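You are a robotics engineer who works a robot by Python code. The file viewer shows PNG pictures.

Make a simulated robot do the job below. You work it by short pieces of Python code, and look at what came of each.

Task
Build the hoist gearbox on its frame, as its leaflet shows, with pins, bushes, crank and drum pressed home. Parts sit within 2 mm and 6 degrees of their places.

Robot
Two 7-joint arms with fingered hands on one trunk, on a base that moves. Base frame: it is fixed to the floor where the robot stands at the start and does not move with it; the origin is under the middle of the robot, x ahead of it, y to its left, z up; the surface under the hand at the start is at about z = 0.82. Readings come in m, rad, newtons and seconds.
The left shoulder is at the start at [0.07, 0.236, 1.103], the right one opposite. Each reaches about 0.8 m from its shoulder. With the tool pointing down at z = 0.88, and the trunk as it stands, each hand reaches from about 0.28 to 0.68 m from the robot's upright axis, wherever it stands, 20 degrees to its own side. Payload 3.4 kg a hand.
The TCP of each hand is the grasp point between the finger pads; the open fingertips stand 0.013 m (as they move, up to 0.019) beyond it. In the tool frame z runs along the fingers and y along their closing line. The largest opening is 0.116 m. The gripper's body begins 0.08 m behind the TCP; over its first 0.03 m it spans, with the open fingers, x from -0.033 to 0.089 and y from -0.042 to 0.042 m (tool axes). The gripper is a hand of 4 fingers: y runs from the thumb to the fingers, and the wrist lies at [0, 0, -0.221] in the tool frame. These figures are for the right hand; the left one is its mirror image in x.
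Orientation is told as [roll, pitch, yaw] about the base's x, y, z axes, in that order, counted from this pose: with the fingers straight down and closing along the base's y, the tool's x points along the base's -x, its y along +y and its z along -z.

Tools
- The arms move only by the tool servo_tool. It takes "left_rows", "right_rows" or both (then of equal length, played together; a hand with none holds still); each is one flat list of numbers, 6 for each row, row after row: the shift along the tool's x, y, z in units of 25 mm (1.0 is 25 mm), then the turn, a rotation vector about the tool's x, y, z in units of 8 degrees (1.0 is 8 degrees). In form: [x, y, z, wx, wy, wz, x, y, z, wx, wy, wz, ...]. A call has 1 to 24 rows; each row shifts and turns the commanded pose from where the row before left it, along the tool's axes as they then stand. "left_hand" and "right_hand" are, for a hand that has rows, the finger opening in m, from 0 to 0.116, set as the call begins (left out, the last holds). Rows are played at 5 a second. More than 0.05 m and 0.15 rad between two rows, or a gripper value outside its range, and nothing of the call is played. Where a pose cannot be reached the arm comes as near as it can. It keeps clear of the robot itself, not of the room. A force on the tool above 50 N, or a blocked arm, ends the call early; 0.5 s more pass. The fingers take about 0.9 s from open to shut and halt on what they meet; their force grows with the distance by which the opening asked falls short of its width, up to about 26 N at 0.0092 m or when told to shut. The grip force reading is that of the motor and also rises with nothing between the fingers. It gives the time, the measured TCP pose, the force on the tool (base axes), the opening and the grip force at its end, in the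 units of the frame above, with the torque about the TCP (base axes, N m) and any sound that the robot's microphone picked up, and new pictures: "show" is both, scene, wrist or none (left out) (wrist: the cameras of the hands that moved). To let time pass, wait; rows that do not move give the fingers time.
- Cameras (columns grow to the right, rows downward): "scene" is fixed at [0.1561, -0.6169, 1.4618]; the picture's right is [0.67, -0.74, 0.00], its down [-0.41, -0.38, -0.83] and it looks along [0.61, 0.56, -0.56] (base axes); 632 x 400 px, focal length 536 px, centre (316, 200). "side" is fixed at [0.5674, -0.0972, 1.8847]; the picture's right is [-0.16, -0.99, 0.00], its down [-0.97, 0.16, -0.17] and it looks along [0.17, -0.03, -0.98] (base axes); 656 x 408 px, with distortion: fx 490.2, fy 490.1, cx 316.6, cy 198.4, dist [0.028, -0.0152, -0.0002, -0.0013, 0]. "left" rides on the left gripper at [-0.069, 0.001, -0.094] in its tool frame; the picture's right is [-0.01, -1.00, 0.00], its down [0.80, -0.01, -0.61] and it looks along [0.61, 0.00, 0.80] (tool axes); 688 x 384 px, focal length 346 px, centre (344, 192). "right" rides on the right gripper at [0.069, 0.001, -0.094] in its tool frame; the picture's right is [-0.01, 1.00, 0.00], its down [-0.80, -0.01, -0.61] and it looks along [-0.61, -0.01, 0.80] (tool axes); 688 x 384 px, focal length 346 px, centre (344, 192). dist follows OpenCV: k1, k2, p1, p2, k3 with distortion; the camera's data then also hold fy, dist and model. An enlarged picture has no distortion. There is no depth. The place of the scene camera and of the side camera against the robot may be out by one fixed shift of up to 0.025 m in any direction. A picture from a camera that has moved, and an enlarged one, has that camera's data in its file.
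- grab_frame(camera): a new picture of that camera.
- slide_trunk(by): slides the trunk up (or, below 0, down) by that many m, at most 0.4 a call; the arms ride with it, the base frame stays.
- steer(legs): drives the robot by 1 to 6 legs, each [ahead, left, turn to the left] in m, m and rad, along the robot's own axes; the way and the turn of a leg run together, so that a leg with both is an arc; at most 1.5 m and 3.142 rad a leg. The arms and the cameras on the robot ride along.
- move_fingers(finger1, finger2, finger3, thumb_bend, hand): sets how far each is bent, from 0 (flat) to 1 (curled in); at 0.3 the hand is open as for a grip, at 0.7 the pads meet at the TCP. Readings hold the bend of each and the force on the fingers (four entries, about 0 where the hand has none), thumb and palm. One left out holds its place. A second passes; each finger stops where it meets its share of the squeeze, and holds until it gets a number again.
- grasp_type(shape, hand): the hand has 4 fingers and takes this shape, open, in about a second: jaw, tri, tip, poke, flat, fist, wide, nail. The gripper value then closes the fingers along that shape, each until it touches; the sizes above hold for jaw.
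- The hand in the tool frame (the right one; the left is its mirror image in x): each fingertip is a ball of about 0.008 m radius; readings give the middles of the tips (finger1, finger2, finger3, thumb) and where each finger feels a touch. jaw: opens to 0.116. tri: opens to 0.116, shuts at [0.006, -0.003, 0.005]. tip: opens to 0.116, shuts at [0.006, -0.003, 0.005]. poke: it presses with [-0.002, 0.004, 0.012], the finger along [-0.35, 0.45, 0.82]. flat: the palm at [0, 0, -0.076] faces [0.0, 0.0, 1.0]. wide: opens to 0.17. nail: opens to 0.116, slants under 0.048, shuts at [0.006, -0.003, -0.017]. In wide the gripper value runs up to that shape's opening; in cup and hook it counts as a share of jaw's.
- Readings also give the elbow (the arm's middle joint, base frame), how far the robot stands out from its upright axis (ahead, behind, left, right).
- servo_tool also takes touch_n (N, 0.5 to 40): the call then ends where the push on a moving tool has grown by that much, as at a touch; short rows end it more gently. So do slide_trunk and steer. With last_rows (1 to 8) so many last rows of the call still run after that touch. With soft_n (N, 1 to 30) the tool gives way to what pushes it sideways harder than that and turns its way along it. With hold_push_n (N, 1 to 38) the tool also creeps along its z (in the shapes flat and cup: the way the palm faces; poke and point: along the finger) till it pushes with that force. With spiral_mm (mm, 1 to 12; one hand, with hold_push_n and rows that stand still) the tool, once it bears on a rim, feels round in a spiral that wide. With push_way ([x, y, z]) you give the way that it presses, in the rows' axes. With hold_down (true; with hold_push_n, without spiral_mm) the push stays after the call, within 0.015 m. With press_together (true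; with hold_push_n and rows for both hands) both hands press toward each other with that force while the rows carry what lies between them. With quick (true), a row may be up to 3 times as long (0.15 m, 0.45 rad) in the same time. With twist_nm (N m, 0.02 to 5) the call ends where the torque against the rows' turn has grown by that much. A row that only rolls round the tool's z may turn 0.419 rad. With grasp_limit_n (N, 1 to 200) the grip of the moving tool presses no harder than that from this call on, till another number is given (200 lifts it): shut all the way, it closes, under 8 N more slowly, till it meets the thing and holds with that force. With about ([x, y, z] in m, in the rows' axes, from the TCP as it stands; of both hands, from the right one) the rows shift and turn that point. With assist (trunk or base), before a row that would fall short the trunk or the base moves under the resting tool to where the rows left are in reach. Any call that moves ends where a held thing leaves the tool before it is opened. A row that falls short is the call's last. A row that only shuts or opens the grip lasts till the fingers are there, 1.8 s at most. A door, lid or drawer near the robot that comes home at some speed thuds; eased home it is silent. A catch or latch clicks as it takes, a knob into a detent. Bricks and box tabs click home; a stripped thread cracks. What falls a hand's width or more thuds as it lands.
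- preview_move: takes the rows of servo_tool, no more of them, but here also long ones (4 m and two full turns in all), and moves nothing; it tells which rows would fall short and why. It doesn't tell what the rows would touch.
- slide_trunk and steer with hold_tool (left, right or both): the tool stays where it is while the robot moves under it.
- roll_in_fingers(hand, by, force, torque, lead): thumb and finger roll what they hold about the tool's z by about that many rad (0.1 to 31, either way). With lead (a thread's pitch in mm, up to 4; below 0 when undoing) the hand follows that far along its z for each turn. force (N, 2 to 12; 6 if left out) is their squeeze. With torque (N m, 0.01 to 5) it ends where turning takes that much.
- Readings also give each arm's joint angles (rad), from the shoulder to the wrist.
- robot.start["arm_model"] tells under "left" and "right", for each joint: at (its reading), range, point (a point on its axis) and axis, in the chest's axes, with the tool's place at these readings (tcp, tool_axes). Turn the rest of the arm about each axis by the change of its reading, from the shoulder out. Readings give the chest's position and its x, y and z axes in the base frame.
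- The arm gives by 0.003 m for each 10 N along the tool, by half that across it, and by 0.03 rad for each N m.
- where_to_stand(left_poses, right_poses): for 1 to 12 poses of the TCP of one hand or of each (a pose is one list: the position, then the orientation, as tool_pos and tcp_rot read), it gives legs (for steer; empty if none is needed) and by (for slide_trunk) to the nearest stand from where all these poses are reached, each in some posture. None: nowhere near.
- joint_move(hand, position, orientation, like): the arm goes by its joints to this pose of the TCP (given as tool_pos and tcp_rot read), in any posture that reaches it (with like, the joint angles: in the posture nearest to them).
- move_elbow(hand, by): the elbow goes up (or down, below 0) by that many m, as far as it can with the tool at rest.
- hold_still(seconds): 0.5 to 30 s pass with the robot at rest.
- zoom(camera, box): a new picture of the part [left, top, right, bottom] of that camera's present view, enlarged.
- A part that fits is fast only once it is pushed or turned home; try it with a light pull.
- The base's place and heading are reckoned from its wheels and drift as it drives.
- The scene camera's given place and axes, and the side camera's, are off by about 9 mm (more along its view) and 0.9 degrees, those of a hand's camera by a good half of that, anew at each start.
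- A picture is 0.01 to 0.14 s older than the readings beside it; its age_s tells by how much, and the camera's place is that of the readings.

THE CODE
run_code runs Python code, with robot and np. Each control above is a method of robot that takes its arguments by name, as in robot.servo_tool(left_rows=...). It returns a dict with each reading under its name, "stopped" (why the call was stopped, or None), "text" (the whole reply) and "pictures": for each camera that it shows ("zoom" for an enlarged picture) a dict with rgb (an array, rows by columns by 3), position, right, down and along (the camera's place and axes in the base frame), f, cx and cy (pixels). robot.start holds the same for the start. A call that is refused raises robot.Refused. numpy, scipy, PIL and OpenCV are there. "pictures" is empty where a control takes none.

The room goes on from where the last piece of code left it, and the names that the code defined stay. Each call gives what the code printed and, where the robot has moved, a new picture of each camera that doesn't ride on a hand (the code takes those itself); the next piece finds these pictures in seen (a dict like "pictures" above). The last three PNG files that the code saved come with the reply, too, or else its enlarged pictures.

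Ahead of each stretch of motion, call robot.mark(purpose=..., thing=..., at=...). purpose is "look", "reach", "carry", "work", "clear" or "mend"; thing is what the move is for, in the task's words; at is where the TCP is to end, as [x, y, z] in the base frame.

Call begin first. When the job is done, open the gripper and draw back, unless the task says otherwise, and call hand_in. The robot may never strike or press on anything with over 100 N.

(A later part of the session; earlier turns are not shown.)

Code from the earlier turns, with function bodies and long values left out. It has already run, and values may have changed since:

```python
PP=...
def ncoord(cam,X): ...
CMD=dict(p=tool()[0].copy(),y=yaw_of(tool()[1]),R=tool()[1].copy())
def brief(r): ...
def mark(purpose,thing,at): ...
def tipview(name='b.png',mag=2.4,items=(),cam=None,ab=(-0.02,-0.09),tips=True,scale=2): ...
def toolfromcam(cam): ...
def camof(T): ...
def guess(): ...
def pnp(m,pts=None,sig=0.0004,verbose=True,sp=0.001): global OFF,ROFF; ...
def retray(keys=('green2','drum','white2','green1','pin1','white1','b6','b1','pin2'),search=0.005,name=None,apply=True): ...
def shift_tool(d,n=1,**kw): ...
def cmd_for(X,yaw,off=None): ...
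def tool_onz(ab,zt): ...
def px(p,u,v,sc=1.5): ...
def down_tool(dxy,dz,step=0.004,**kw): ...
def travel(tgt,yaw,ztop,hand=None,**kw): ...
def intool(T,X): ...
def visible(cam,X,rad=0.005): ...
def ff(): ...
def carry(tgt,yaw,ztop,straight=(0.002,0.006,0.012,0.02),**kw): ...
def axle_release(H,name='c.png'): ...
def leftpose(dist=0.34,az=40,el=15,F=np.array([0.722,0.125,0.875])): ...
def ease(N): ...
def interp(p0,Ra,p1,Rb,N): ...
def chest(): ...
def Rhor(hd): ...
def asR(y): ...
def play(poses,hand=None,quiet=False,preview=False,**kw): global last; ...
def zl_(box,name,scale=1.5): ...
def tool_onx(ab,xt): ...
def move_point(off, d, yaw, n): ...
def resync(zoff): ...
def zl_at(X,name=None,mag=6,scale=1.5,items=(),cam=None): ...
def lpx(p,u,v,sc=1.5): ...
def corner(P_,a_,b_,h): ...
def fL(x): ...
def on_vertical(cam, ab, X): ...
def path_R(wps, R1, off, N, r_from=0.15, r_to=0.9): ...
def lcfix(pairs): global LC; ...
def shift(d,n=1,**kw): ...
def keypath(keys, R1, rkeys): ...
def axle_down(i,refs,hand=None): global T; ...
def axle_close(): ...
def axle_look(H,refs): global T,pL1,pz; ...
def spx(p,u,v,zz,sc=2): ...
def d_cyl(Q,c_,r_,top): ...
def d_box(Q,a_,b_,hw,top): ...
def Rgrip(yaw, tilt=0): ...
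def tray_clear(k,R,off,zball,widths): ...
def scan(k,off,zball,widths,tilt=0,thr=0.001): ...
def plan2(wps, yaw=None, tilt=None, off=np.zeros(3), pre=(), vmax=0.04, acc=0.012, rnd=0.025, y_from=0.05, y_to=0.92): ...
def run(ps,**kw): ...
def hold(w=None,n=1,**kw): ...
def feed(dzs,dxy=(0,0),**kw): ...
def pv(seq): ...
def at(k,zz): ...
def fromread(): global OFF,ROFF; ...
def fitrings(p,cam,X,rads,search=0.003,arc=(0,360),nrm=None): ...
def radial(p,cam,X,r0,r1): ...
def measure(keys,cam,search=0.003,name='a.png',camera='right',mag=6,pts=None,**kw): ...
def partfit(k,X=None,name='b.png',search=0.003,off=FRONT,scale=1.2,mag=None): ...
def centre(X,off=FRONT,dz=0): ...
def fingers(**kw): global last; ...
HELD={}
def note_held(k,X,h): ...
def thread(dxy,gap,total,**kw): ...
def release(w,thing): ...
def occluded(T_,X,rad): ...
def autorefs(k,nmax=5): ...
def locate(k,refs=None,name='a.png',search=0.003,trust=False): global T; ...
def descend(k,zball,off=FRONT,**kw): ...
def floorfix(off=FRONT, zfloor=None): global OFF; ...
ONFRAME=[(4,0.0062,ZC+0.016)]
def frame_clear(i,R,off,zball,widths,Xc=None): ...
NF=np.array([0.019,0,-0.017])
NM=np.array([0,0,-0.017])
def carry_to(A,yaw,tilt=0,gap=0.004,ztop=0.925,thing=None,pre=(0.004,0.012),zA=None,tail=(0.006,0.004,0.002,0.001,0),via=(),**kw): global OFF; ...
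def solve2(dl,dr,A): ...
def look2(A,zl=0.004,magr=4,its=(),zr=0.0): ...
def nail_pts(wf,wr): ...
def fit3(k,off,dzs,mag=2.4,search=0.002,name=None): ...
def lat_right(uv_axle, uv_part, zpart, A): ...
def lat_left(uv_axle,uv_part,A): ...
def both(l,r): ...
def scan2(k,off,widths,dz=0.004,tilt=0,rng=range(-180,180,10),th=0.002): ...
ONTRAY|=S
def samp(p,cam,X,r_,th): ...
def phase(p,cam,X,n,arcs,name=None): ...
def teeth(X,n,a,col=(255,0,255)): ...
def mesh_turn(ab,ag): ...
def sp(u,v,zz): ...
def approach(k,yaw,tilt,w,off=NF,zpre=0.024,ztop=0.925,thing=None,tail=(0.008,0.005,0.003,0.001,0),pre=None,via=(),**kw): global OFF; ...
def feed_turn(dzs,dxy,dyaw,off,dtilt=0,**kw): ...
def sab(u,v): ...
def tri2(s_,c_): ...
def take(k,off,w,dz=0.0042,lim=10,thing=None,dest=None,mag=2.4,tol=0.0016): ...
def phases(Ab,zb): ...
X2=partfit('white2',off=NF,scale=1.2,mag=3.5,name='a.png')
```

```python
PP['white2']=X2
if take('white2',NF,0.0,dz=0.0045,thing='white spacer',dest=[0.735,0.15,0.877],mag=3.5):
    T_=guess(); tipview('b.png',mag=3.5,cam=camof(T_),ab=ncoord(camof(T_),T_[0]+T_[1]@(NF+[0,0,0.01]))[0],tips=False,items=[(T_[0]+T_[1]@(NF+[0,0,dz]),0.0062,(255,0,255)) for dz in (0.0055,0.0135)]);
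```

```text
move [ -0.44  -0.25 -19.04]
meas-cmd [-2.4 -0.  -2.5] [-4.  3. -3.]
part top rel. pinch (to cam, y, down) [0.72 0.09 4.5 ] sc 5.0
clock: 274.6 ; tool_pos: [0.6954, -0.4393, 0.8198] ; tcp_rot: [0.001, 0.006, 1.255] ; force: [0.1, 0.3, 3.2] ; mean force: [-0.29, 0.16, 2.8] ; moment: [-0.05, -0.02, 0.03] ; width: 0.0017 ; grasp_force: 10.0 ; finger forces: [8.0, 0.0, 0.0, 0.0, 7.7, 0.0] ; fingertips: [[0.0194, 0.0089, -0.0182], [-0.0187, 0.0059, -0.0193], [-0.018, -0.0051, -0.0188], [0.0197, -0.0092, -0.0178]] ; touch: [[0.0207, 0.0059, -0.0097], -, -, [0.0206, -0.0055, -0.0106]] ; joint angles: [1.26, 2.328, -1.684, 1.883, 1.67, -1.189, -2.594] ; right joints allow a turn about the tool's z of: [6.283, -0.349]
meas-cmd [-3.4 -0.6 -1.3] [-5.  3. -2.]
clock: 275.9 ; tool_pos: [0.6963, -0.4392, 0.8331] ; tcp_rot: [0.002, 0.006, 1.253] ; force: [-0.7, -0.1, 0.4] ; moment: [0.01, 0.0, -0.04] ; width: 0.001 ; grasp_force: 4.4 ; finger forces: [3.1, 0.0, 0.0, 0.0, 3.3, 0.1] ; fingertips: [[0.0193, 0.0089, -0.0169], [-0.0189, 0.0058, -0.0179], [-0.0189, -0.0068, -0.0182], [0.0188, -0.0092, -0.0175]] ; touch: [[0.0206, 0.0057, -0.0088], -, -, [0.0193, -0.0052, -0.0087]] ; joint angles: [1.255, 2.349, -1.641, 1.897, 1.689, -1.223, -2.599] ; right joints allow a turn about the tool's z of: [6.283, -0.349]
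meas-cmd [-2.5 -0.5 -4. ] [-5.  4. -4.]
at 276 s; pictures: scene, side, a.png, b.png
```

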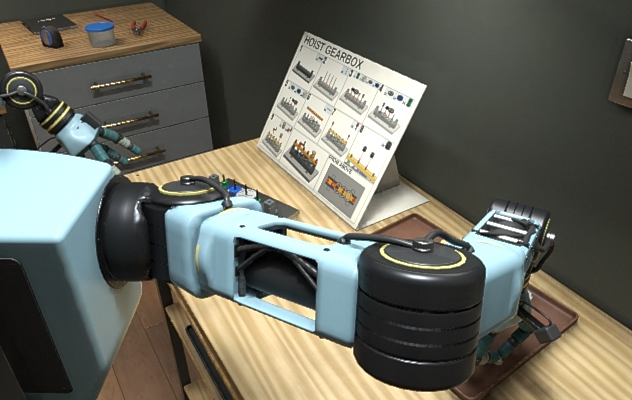

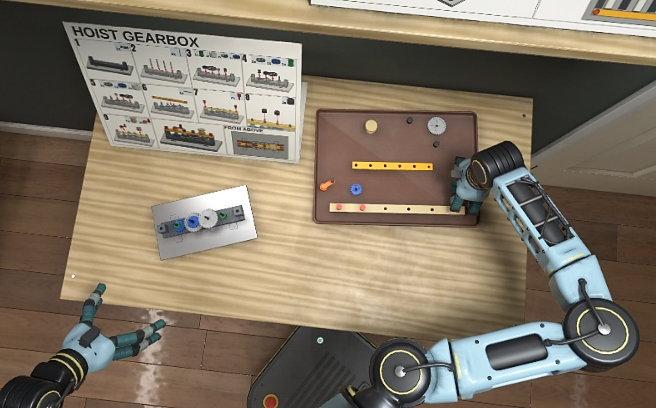

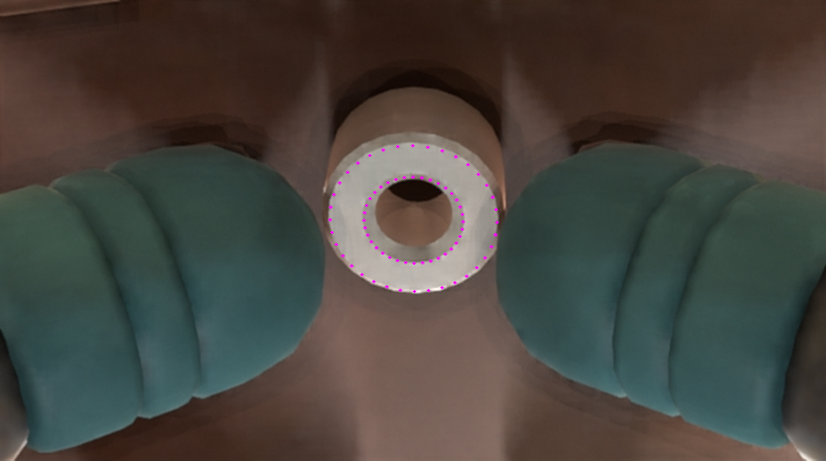

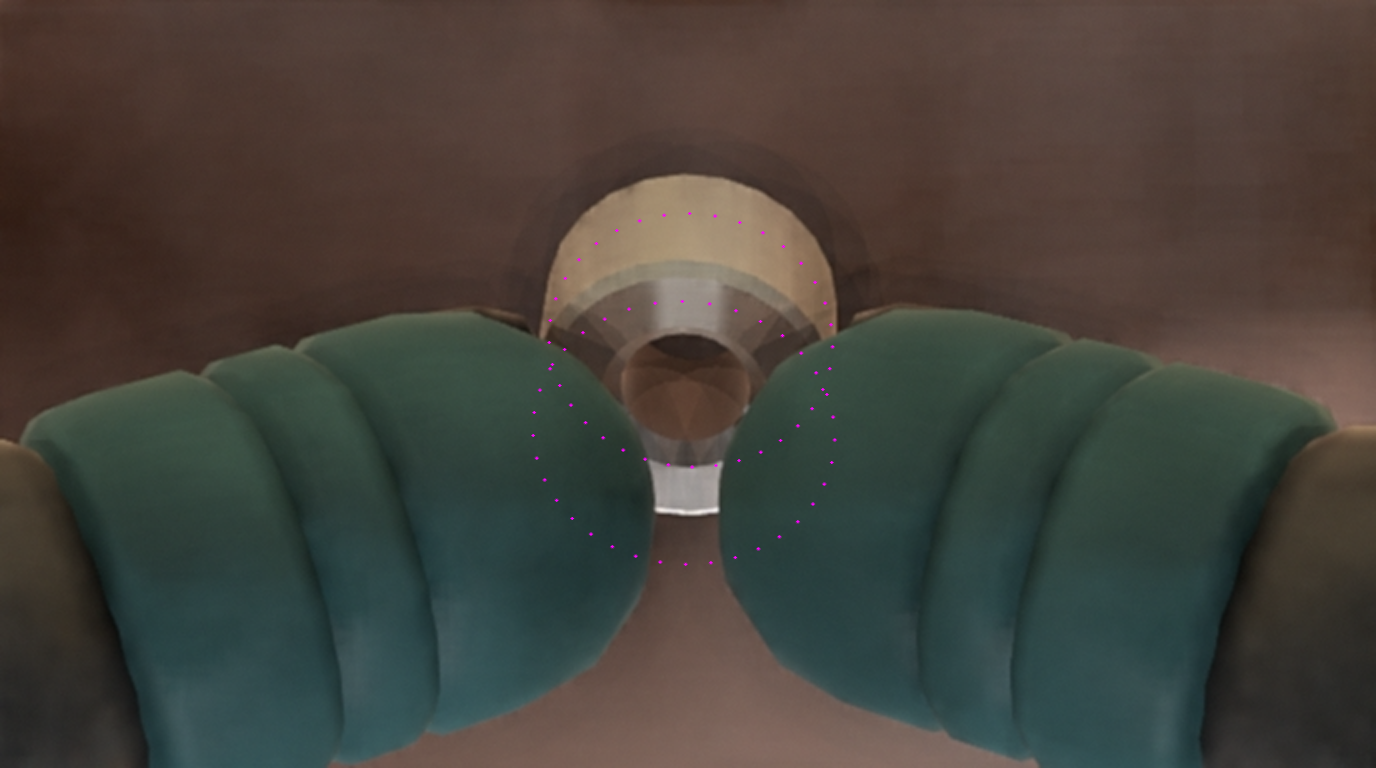

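```python
ONTRAY.discard('white2'); HELD.update(k='white2',top=np.array([0.0207,0.0,-0.011]),h=0.008)
OFFF=np.array([0.0016,0.0,-0.003])
carry_to('A2',42,gap=0.004,thing='white spacer',pre=(0.005,))
look2('A2',magr=3.5,zl=0.004)
```

```text
26 rows
clock: 282.4 ; tool_pos: [0.7331, 0.1502, 0.8866] ; tcp_rot: [0.002, 0.004, 0.734] ; force: [0.4, -0.5, -0.5] ; moment: [0.0, 0.01, 0.0] ; width: 0.0 ; grasp_force: 4.6 ; finger forces: [4.6, 0.0, 0.0, 0.0, 4.5, 0.0] ; fingertips: [[0.0193, 0.0089, -0.0169], [-0.0189, 0.0058, -0.0179], [-0.0184, -0.0065, -0.0183], [0.0188, -0.0092, -0.0175]] ; touch: [[0.021, 0.0055, -0.0098], -, -, [0.0202, -0.0062, -0.0094]] ; joint angles: [1.299, 0.557, -1.131, 1.344, 1.276, -1.794, -0.895] ; right joints allow a turn about the tool's z of: [4.014, -2.094]
meas-cmd [-2.  -0.8 -4.4] [-1.  4.  1.]
OFF [-0.52 -0.2  -3.93]
at 282 s; pictures: scene, side, a.png, b.png
```

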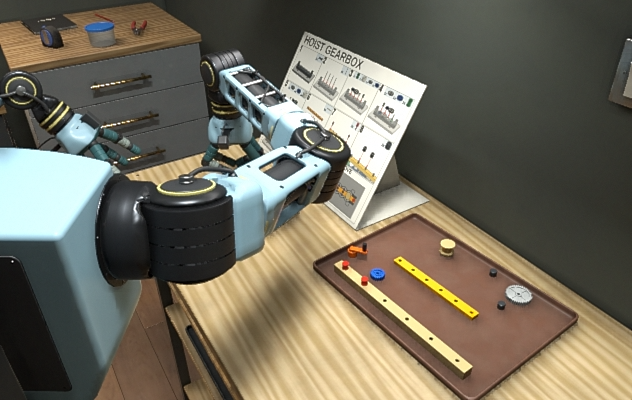

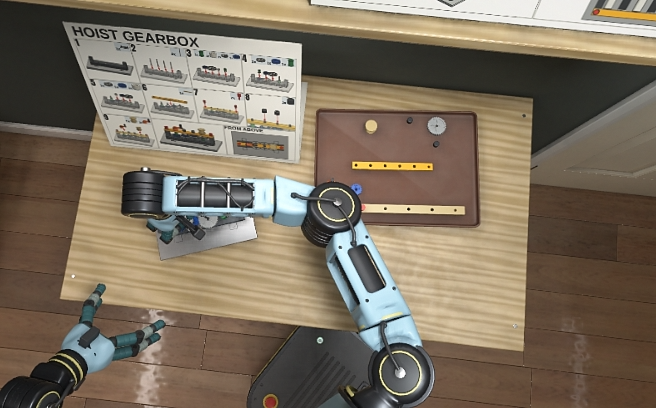

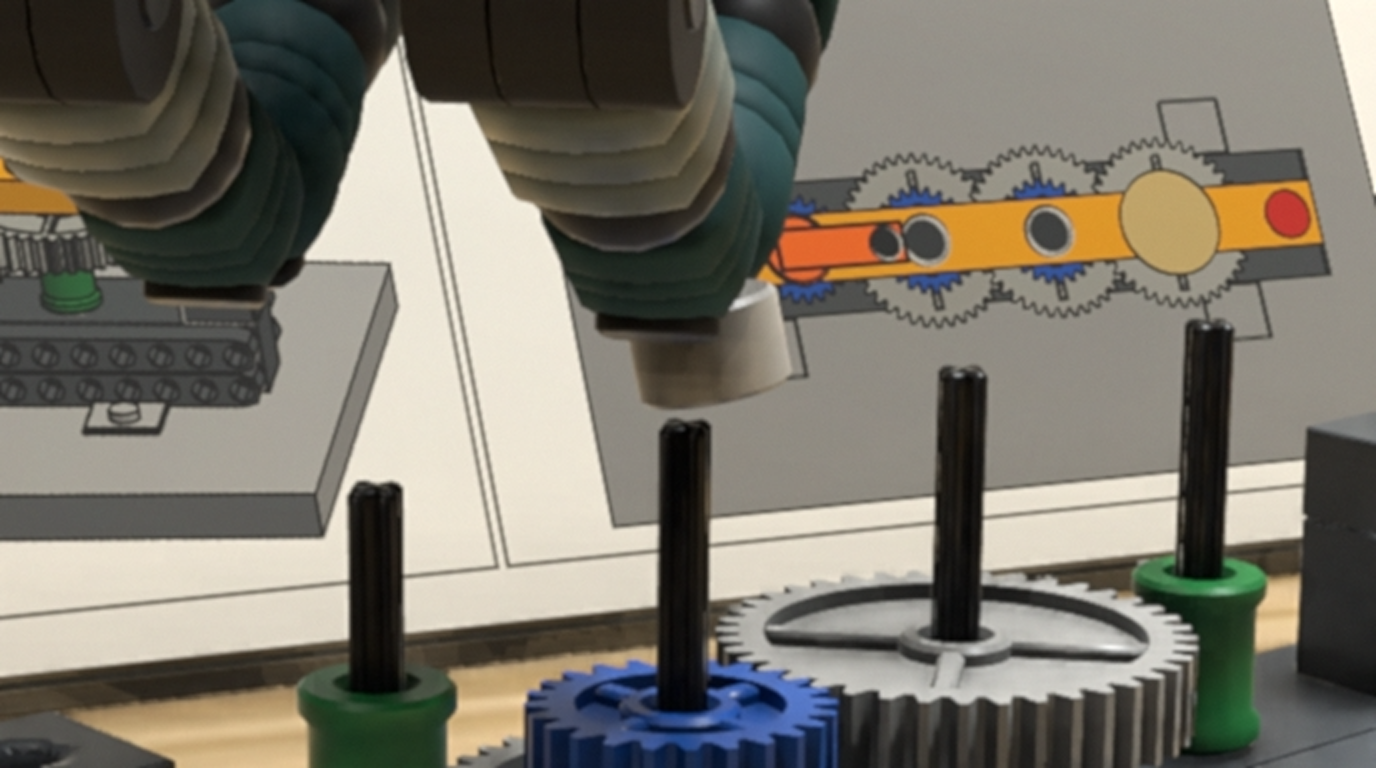

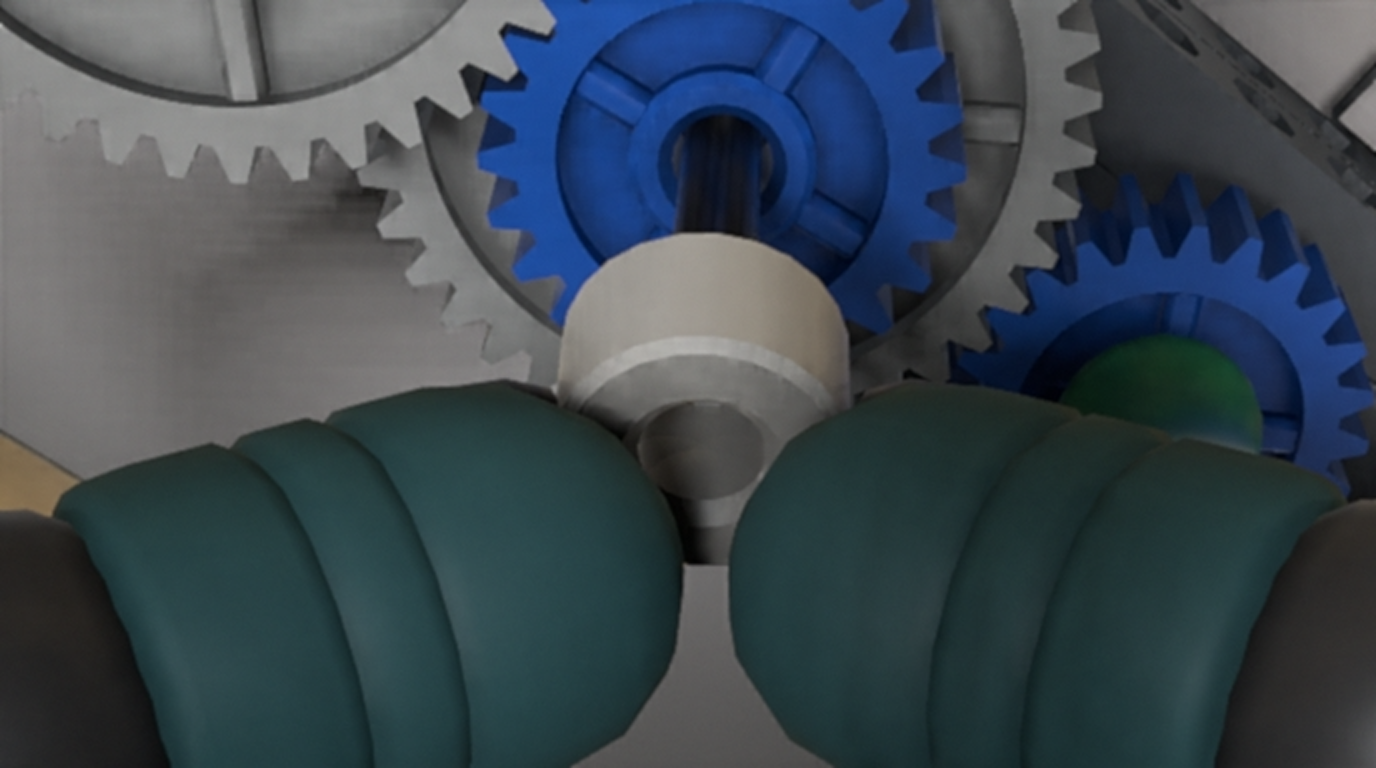

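```python
l=lat_left((685,430),(717,384),'A2'); r=lat_right((717.5,232),(704.5,358),0.891,'A2'); d=both(l,r)
HELD['bot']=np.array([0.0216,0,-0.0032])
feed_turn([0.0003,0.0007,0.0007,0.0003,0],d,0,HELD['bot'],dtilt=11.5,quiet=True)
look2('A2',magr=3.5,zl=0.004)
```

```text
left: axle z 0.8871 side -0.18 ; part z 0.8909 side 2.39 ; gap 3.83
want left -2.57 right 0.14
dxy [2.06 1.64]
meas-cmd [-1.5 -1.2 -2.5] [-1.  1. -4.]
at 284 s; pictures: scene, side, a.png, b.png
```

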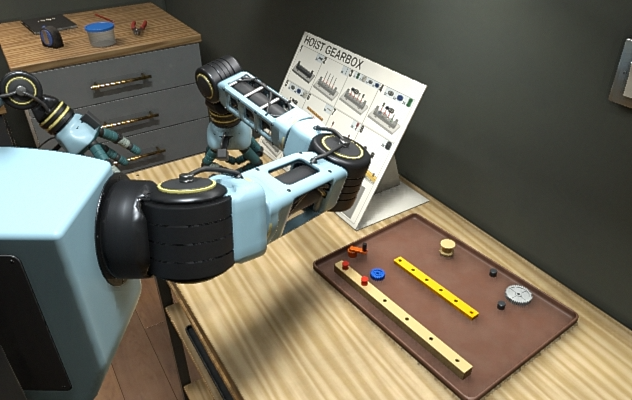

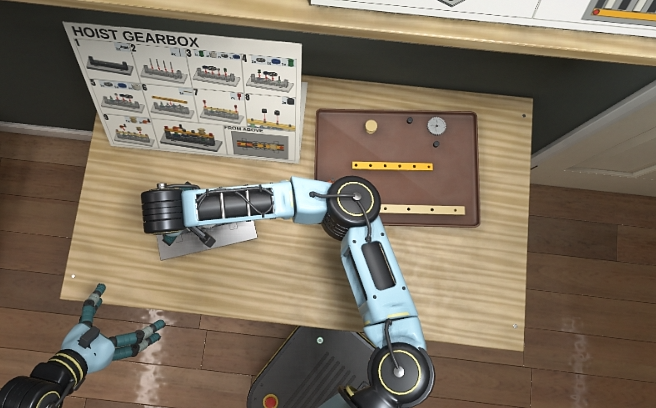

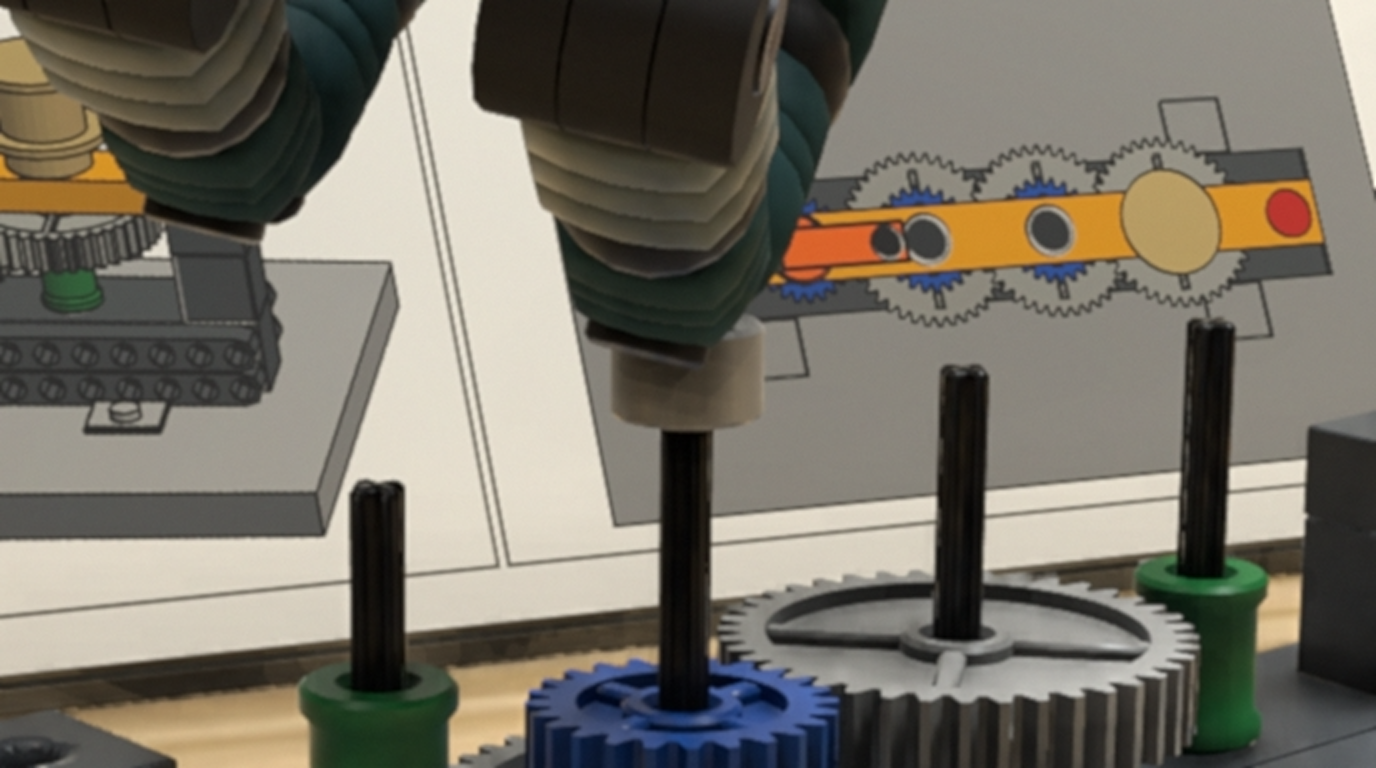

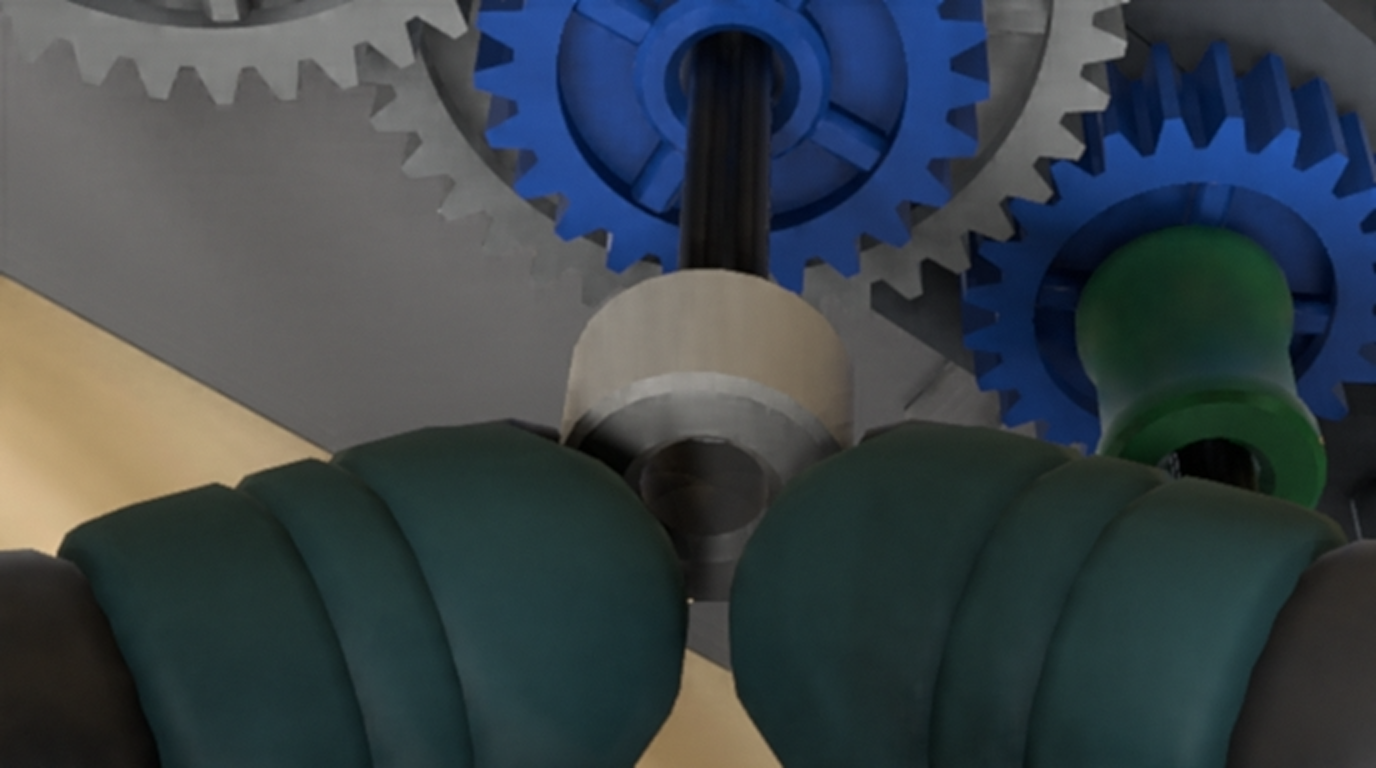

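```python
l=lat_left((687,430),(687.5,412),'A2'); r=lat_right((724,268),(710,395),0.8886,'A2'); d=both(l,r)
feed([0.0005]+[0.0008]*5+[0.0015,0.0015,0.001],dxy=d,touch_n=3)
look2('A2',magr=3.5,zl=-0.004)
```

```text
left: axle z 0.8871 side -0.02 ; part z 0.8886 side 0.02 ; gap 1.50
want left -0.03 right 0.40
dxy [-0.29  0.28]
clock: 285.9 ; tool_pos: [0.7364, 0.1519, 0.8825] ; tcp_rot: [0.0, -0.199, 0.729] ; force: [-0.8, 0.0, -0.3] ; moment: [0.02, 0.02, 0.0] ; width: 0.0 ; grasp_force: 5.1 ; finger forces: [4.1, 0.0, 0.1, 0.1, 4.4, 0.1] ; fingertips: [[0.0193, 0.0089, -0.0169], [-0.0189, 0.0058, -0.0179], [-0.0184, -0.0065, -0.0183], [0.0188, -0.0092, -0.0175]] ; touch: [[0.0204, 0.0058, -0.0091], -, -, [0.0198, -0.0064, -0.009]] ; joint angles: [1.25, 0.682, -1.155, 1.585, 1.173, -1.635, -0.787] ; right joints allow a turn about the tool's z of: [4.014, -2.269]
meas-cmd [-0.6 -1.2 -2.4] [-1.  1. -4.]
at 286 s; pictures: scene, side, a.png, b.png
```

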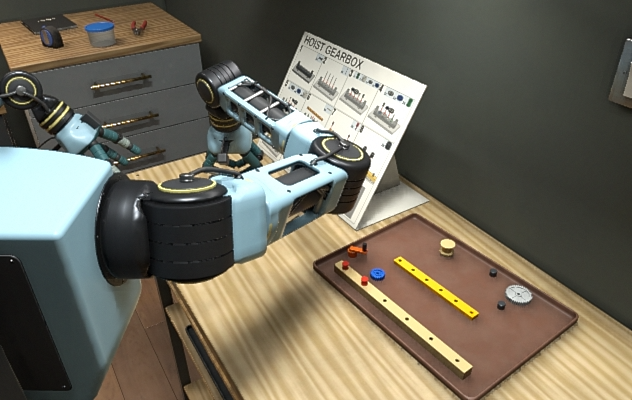

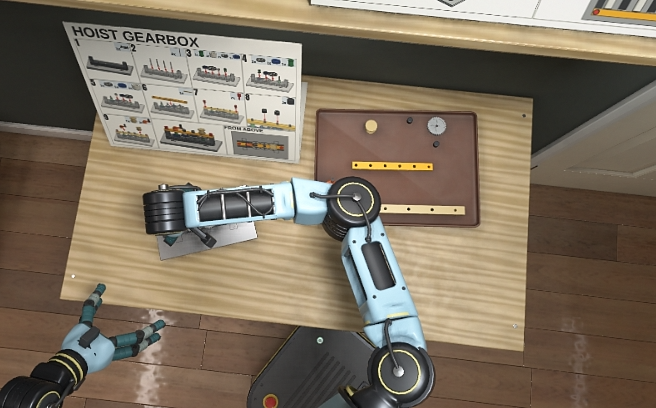

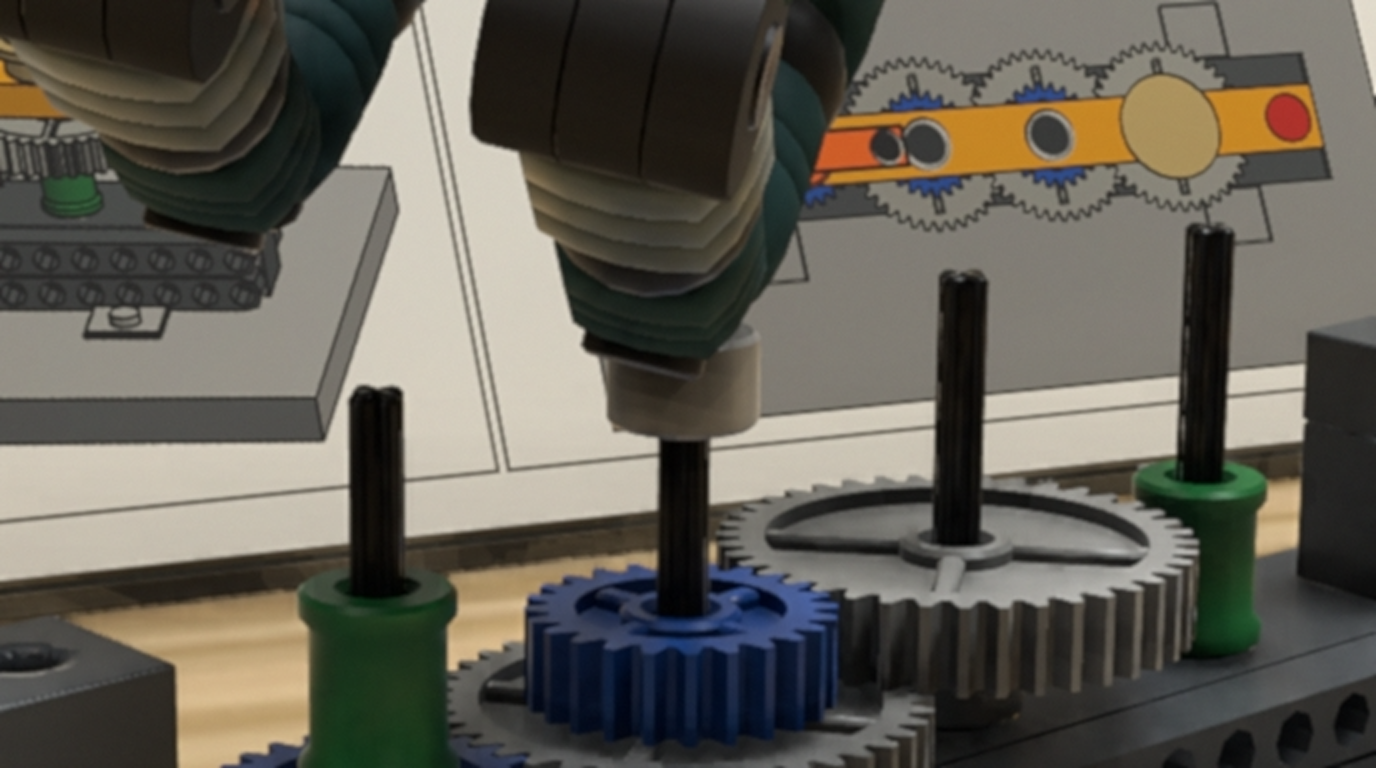

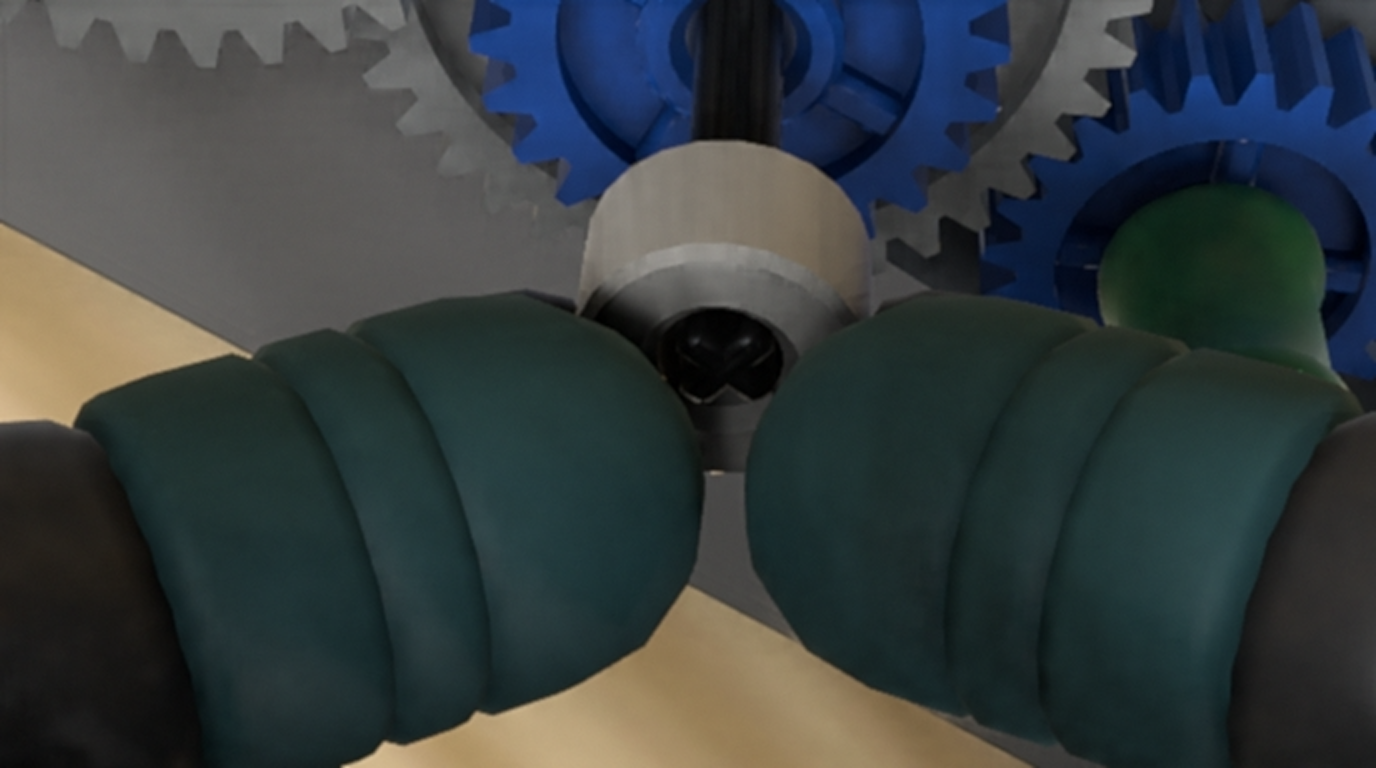

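```python
mark('clear','white spacer',CMD['p']+[0,0,0.03]); hold(0.0215,n=1,grasp_limit_n=10,quiet=True)
ONFRAME.append((2,0.0062,0.8717))
OFFT=np.array([-0.0018,-0.0006,-0.0025])
approach('blue1',-10.5,11.5,None,NF,thing='blue gear',zpre=0.026)
zl_at(at('A3',0.866),'c.png',4,2)
X2=partfit('blue1',off=NF,scale=1.2,mag=2.5,name='a.png')
tipview('b.png',mag=1,cam=camof(guess()),ab=(0,0),tips=False,items=[(PP[k],r_,(255,0,255)) for k,r_ in (('b1',.0033),('b2',.0033),('knob',.0039),('pin1',.006),('pin2',.006),('blue1',.00865))]);
```

```text
meas-cmd [-0.6 -1.2 -2.4] [-1.  1. -4.]
20 rows
meas-cmd [-2.  -1.4 -3.6] [ 2.  0. -2.]
OFF [-1.65 -0.79 -3.25] [0.963, 1.918, -1.232, 2.176, 1.398, -1.19, -0.321]
part top rel. pinch (to cam, y, down) [-0.18  0.36 25.26] sc 5.4
at 292 s; pictures: scene, side, c.png, a.png, b.png
```

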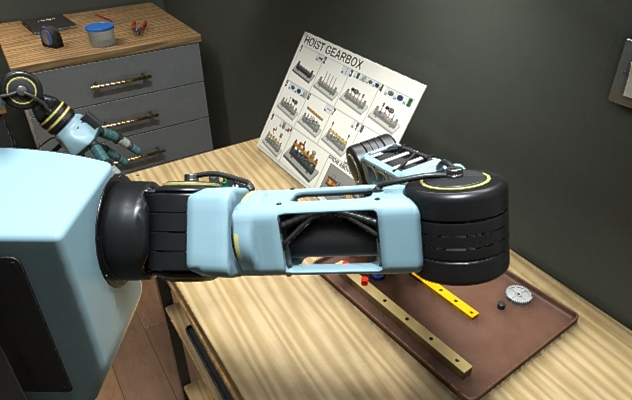

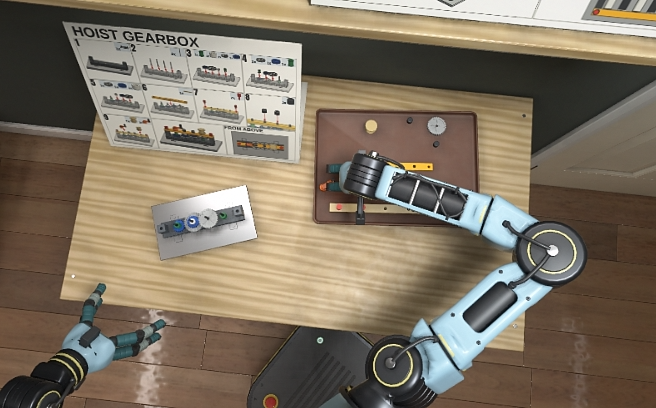

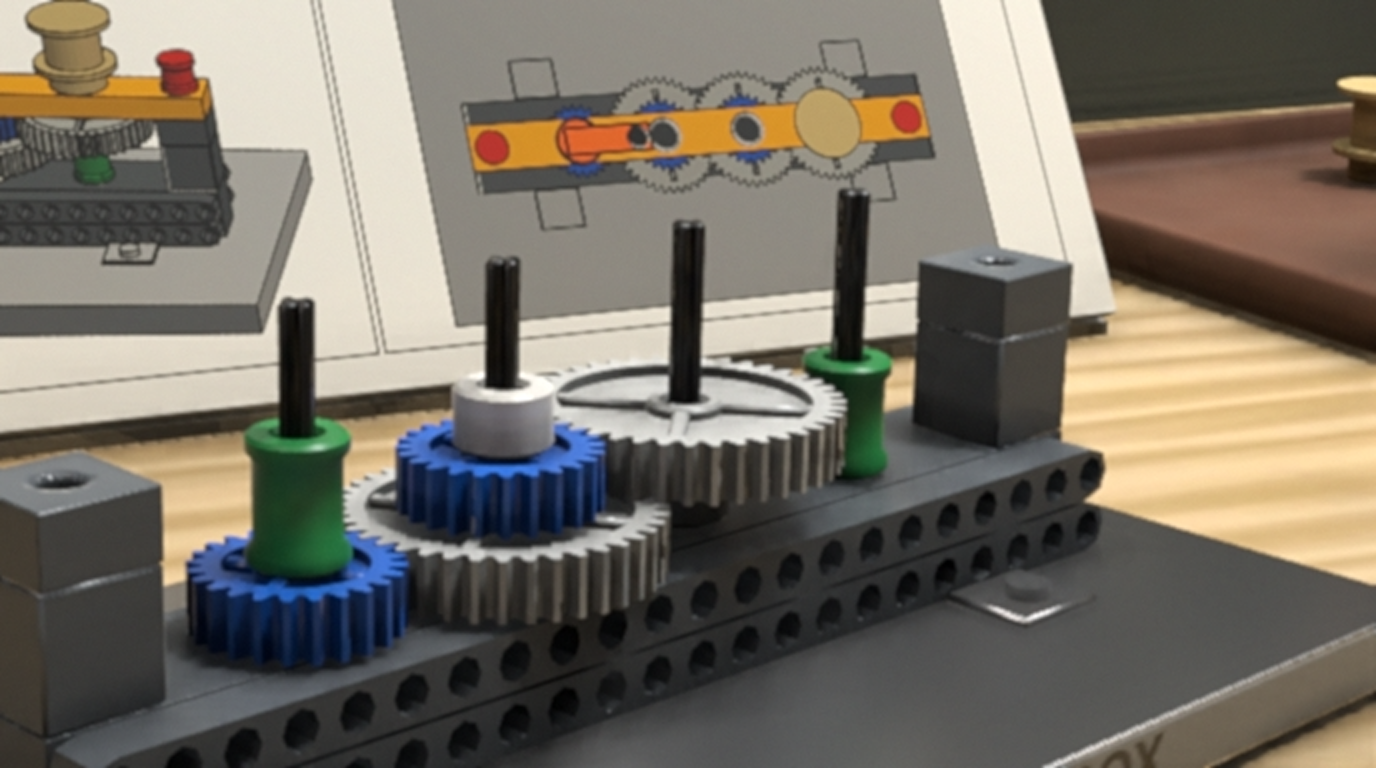

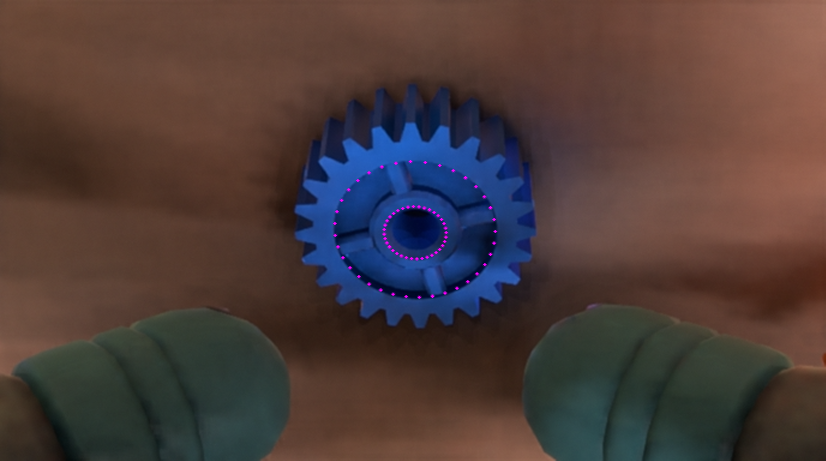

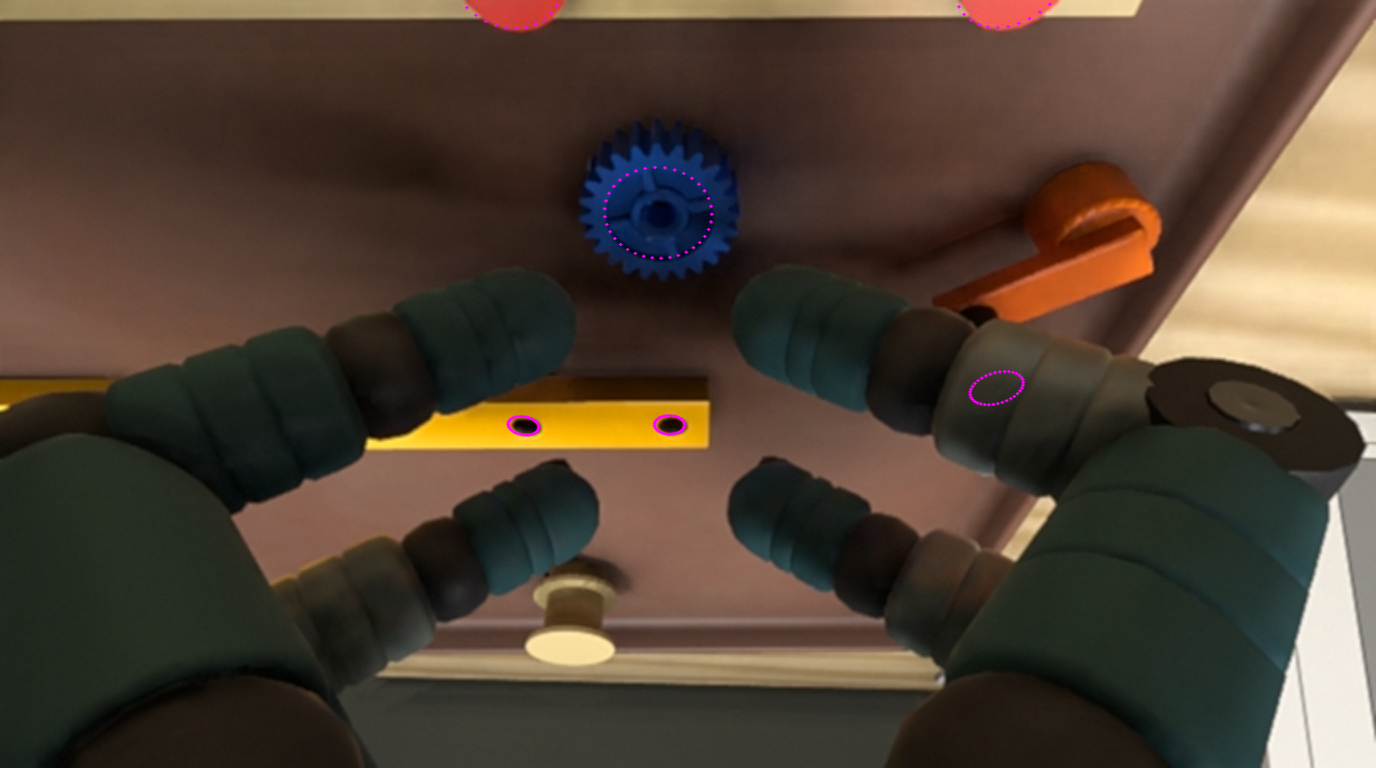

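```python
PP['blue1']=X2
if take('blue1',NF,0.003,dz=0.0044,thing='blue gear',dest=[0.736,0.117,0.868],mag=2.4):
    T_=guess(); cam=camof(T_); X=T_[0]+T_[1]@NF-[0,0,0.0062]; X2=partfit('blue1',X=X,off=NF,mag=2.4,scale=2); print(intool(T_,X2))
```

```text
move [  0.24   0.33 -20.86]
meas-cmd [-1.7 -1.6 -4.3] [ 2.  0. -2.]
part top rel. pinch (to cam, y, down) [-0.22  0.32  4.4 ] sc 5.0
clock: 294.7 ; tool_pos: [0.7567, -0.2196, 0.8241] ; tcp_rot: [0.002, -0.198, -0.186] ; force: [0.5, -0.7, 3.0] ; mean force: [0.01, -0.47, 2.77] ; moment: [0.01, 0.03, 0.0] ; width: 0.0114 ; grasp_force: 4.7 ; finger forces: [5.2, 0.1, 0.0, 0.1, 5.9, 0.0] ; fingertips: [[0.0197, 0.0154, -0.0182], [-0.0195, 0.01, -0.0197], [-0.0189, -0.0099, -0.0201], [0.0184, -0.0142, -0.0184]] ; touch: [[0.0198, 0.0122, -0.0098], -, -, [0.0212, -0.0096, -0.0104]] ; joint angles: [0.932, 1.89, -1.265, 2.161, 1.356, -1.141, -0.298] ; right joints allow a turn about the tool's z of: [3.316, -2.618]
meas-cmd [-1.9 -2.  -1.7] [ 2.  2. -2.]
clock: 295.9 ; tool_pos: [0.7562, -0.2193, 0.839] ; tcp_rot: [0.002, -0.2, -0.186] ; force: [-0.7, 0.0, 0.3] ; moment: [-0.01, 0.0, 0.0] ; width: 0.0091 ; grasp_force: 4.7 ; finger forces: [4.7, 0.0, 0.0, 0.0, 4.6, 0.1] ; fingertips: [[0.0193, 0.0154, -0.0167], [-0.0188, 0.0101, -0.0186], [-0.0195, -0.0091, -0.0202], [0.0188, -0.0132, -0.0172]] ; touch: [[0.0202, 0.0126, -0.0082], -, -, [0.0223, -0.01, -0.0091]] ; joint angles: [0.948, 1.913, -1.234, 2.175, 1.388, -1.175, -0.314] ; right joints allow a turn about the tool's z of: [3.316, -2.618]
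meas-cmd [-2.4 -1.7 -2.8] [ 2.  0. -2.]
part top rel. pinch (to cam, y, down) [0.05 1.27 6.2 ] sc 4.8
[ 0.02028231  0.00125511 -0.01093131]
at 296 s; pictures: scene, side, a.png, b.png
```

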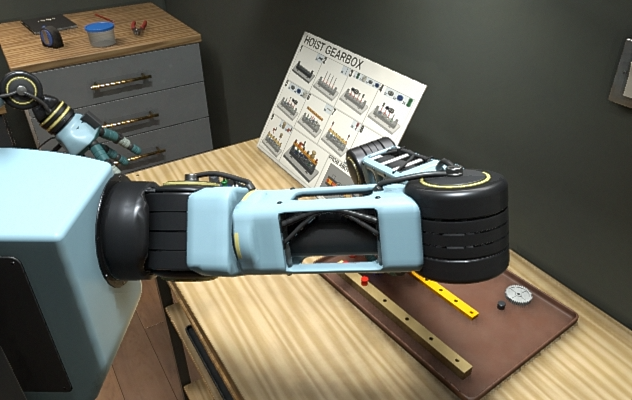

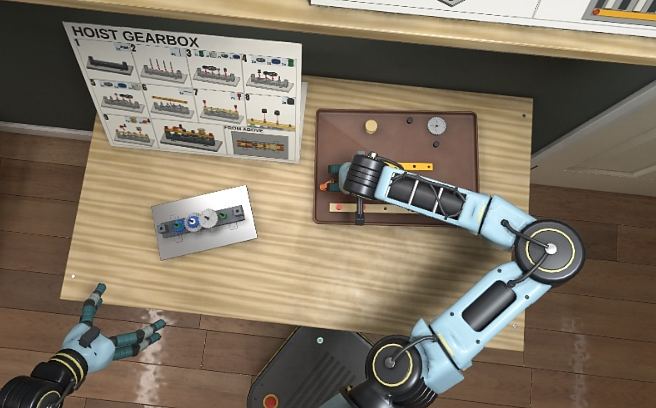

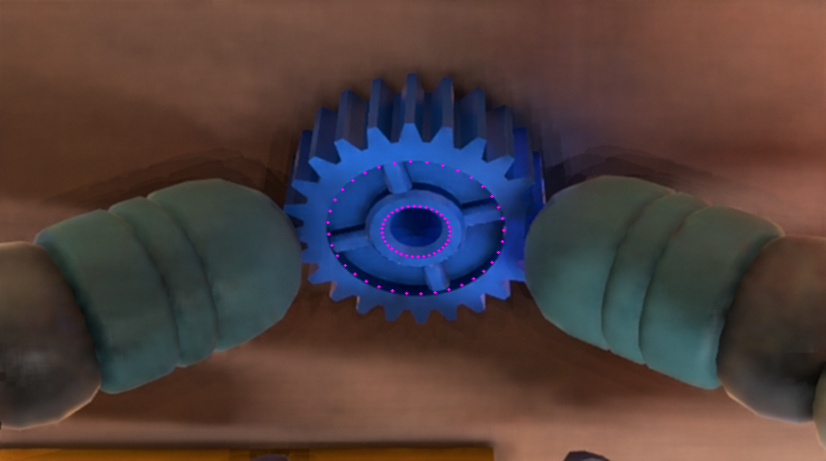

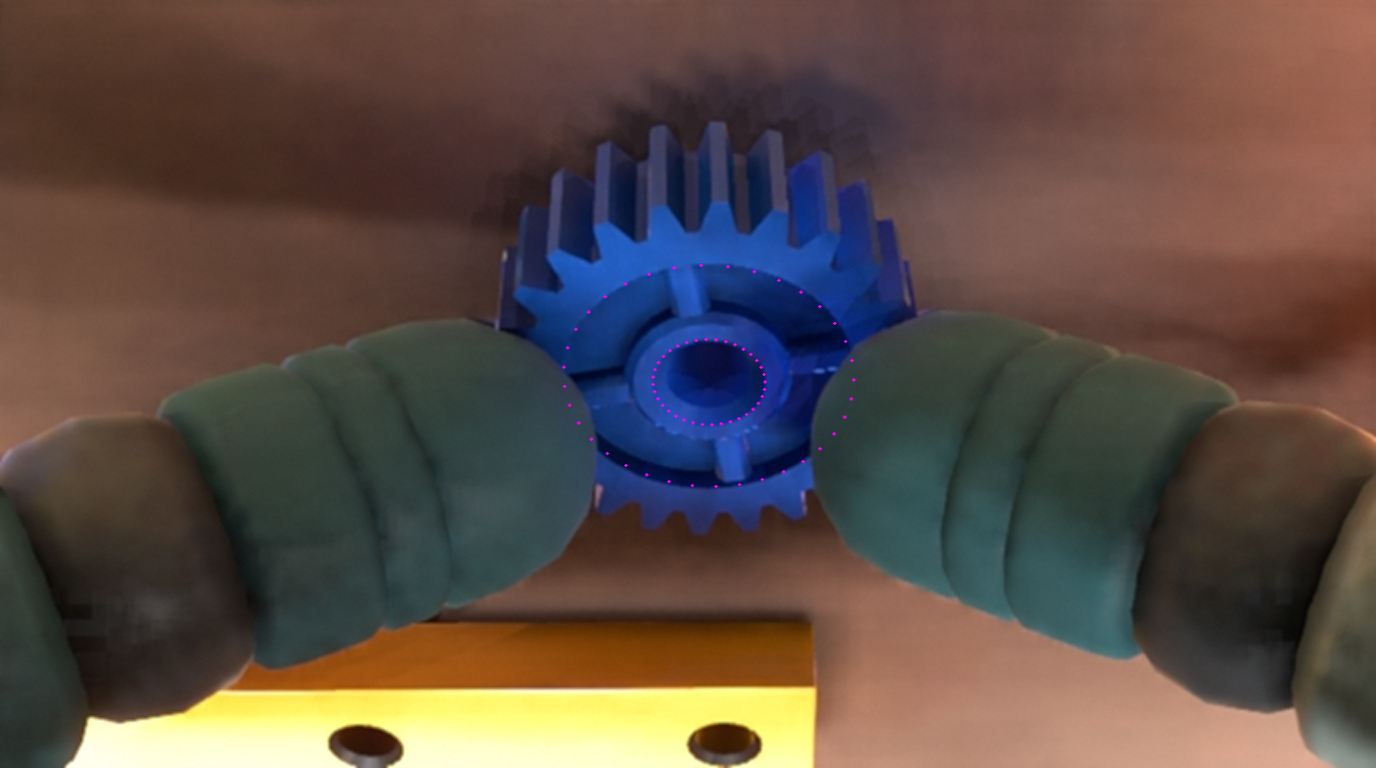

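```python
ONTRAY.discard('blue1'); HELD.update(k='blue1',top=np.array([0.0203,0.0011,-0.0109]),h=0.008)
OFFF=np.array([0.0006,-0.0006,-0.003])
carry_to('A3',38,tilt=11.5,gap=0.004,thing='blue gear',pre=(0.005,0.014),y_from=0.1)
look2('A3',magr=2.8,zl=0.004)
```

```text
20 rows
clock: 301.2 ; tool_pos: [0.7387, 0.1163, 0.8914] ; tcp_rot: [-0.003, -0.198, 0.66] ; force: [-0.1, 0.1, -1.0] ; moment: [-0.01, 0.0, 0.0] ; width: 0.0091 ; grasp_force: 4.5 ; finger forces: [5.0, 0.0, 0.1, 0.0, 5.1, 0.0] ; fingertips: [[0.0193, 0.0154, -0.0167], [-0.0188, 0.0101, -0.0186], [-0.0197, -0.009, -0.0182], [0.0188, -0.0132, -0.0172]] ; touch: [[0.0207, 0.0119, -0.0097], -, -, [0.0201, -0.0105, -0.0079]] ; joint angles: [1.189, 0.78, -1.072, 1.698, 1.169, -1.689, -0.731] ; right joints allow a turn about the tool's z of: [3.84, -2.269]
meas-cmd [-1.7 -2.2 -4. ] [-4.  0. -4.]
OFF [-0.66 -1.33 -3.64]
at 301 s; pictures: scene, side, a.png, b.png
```

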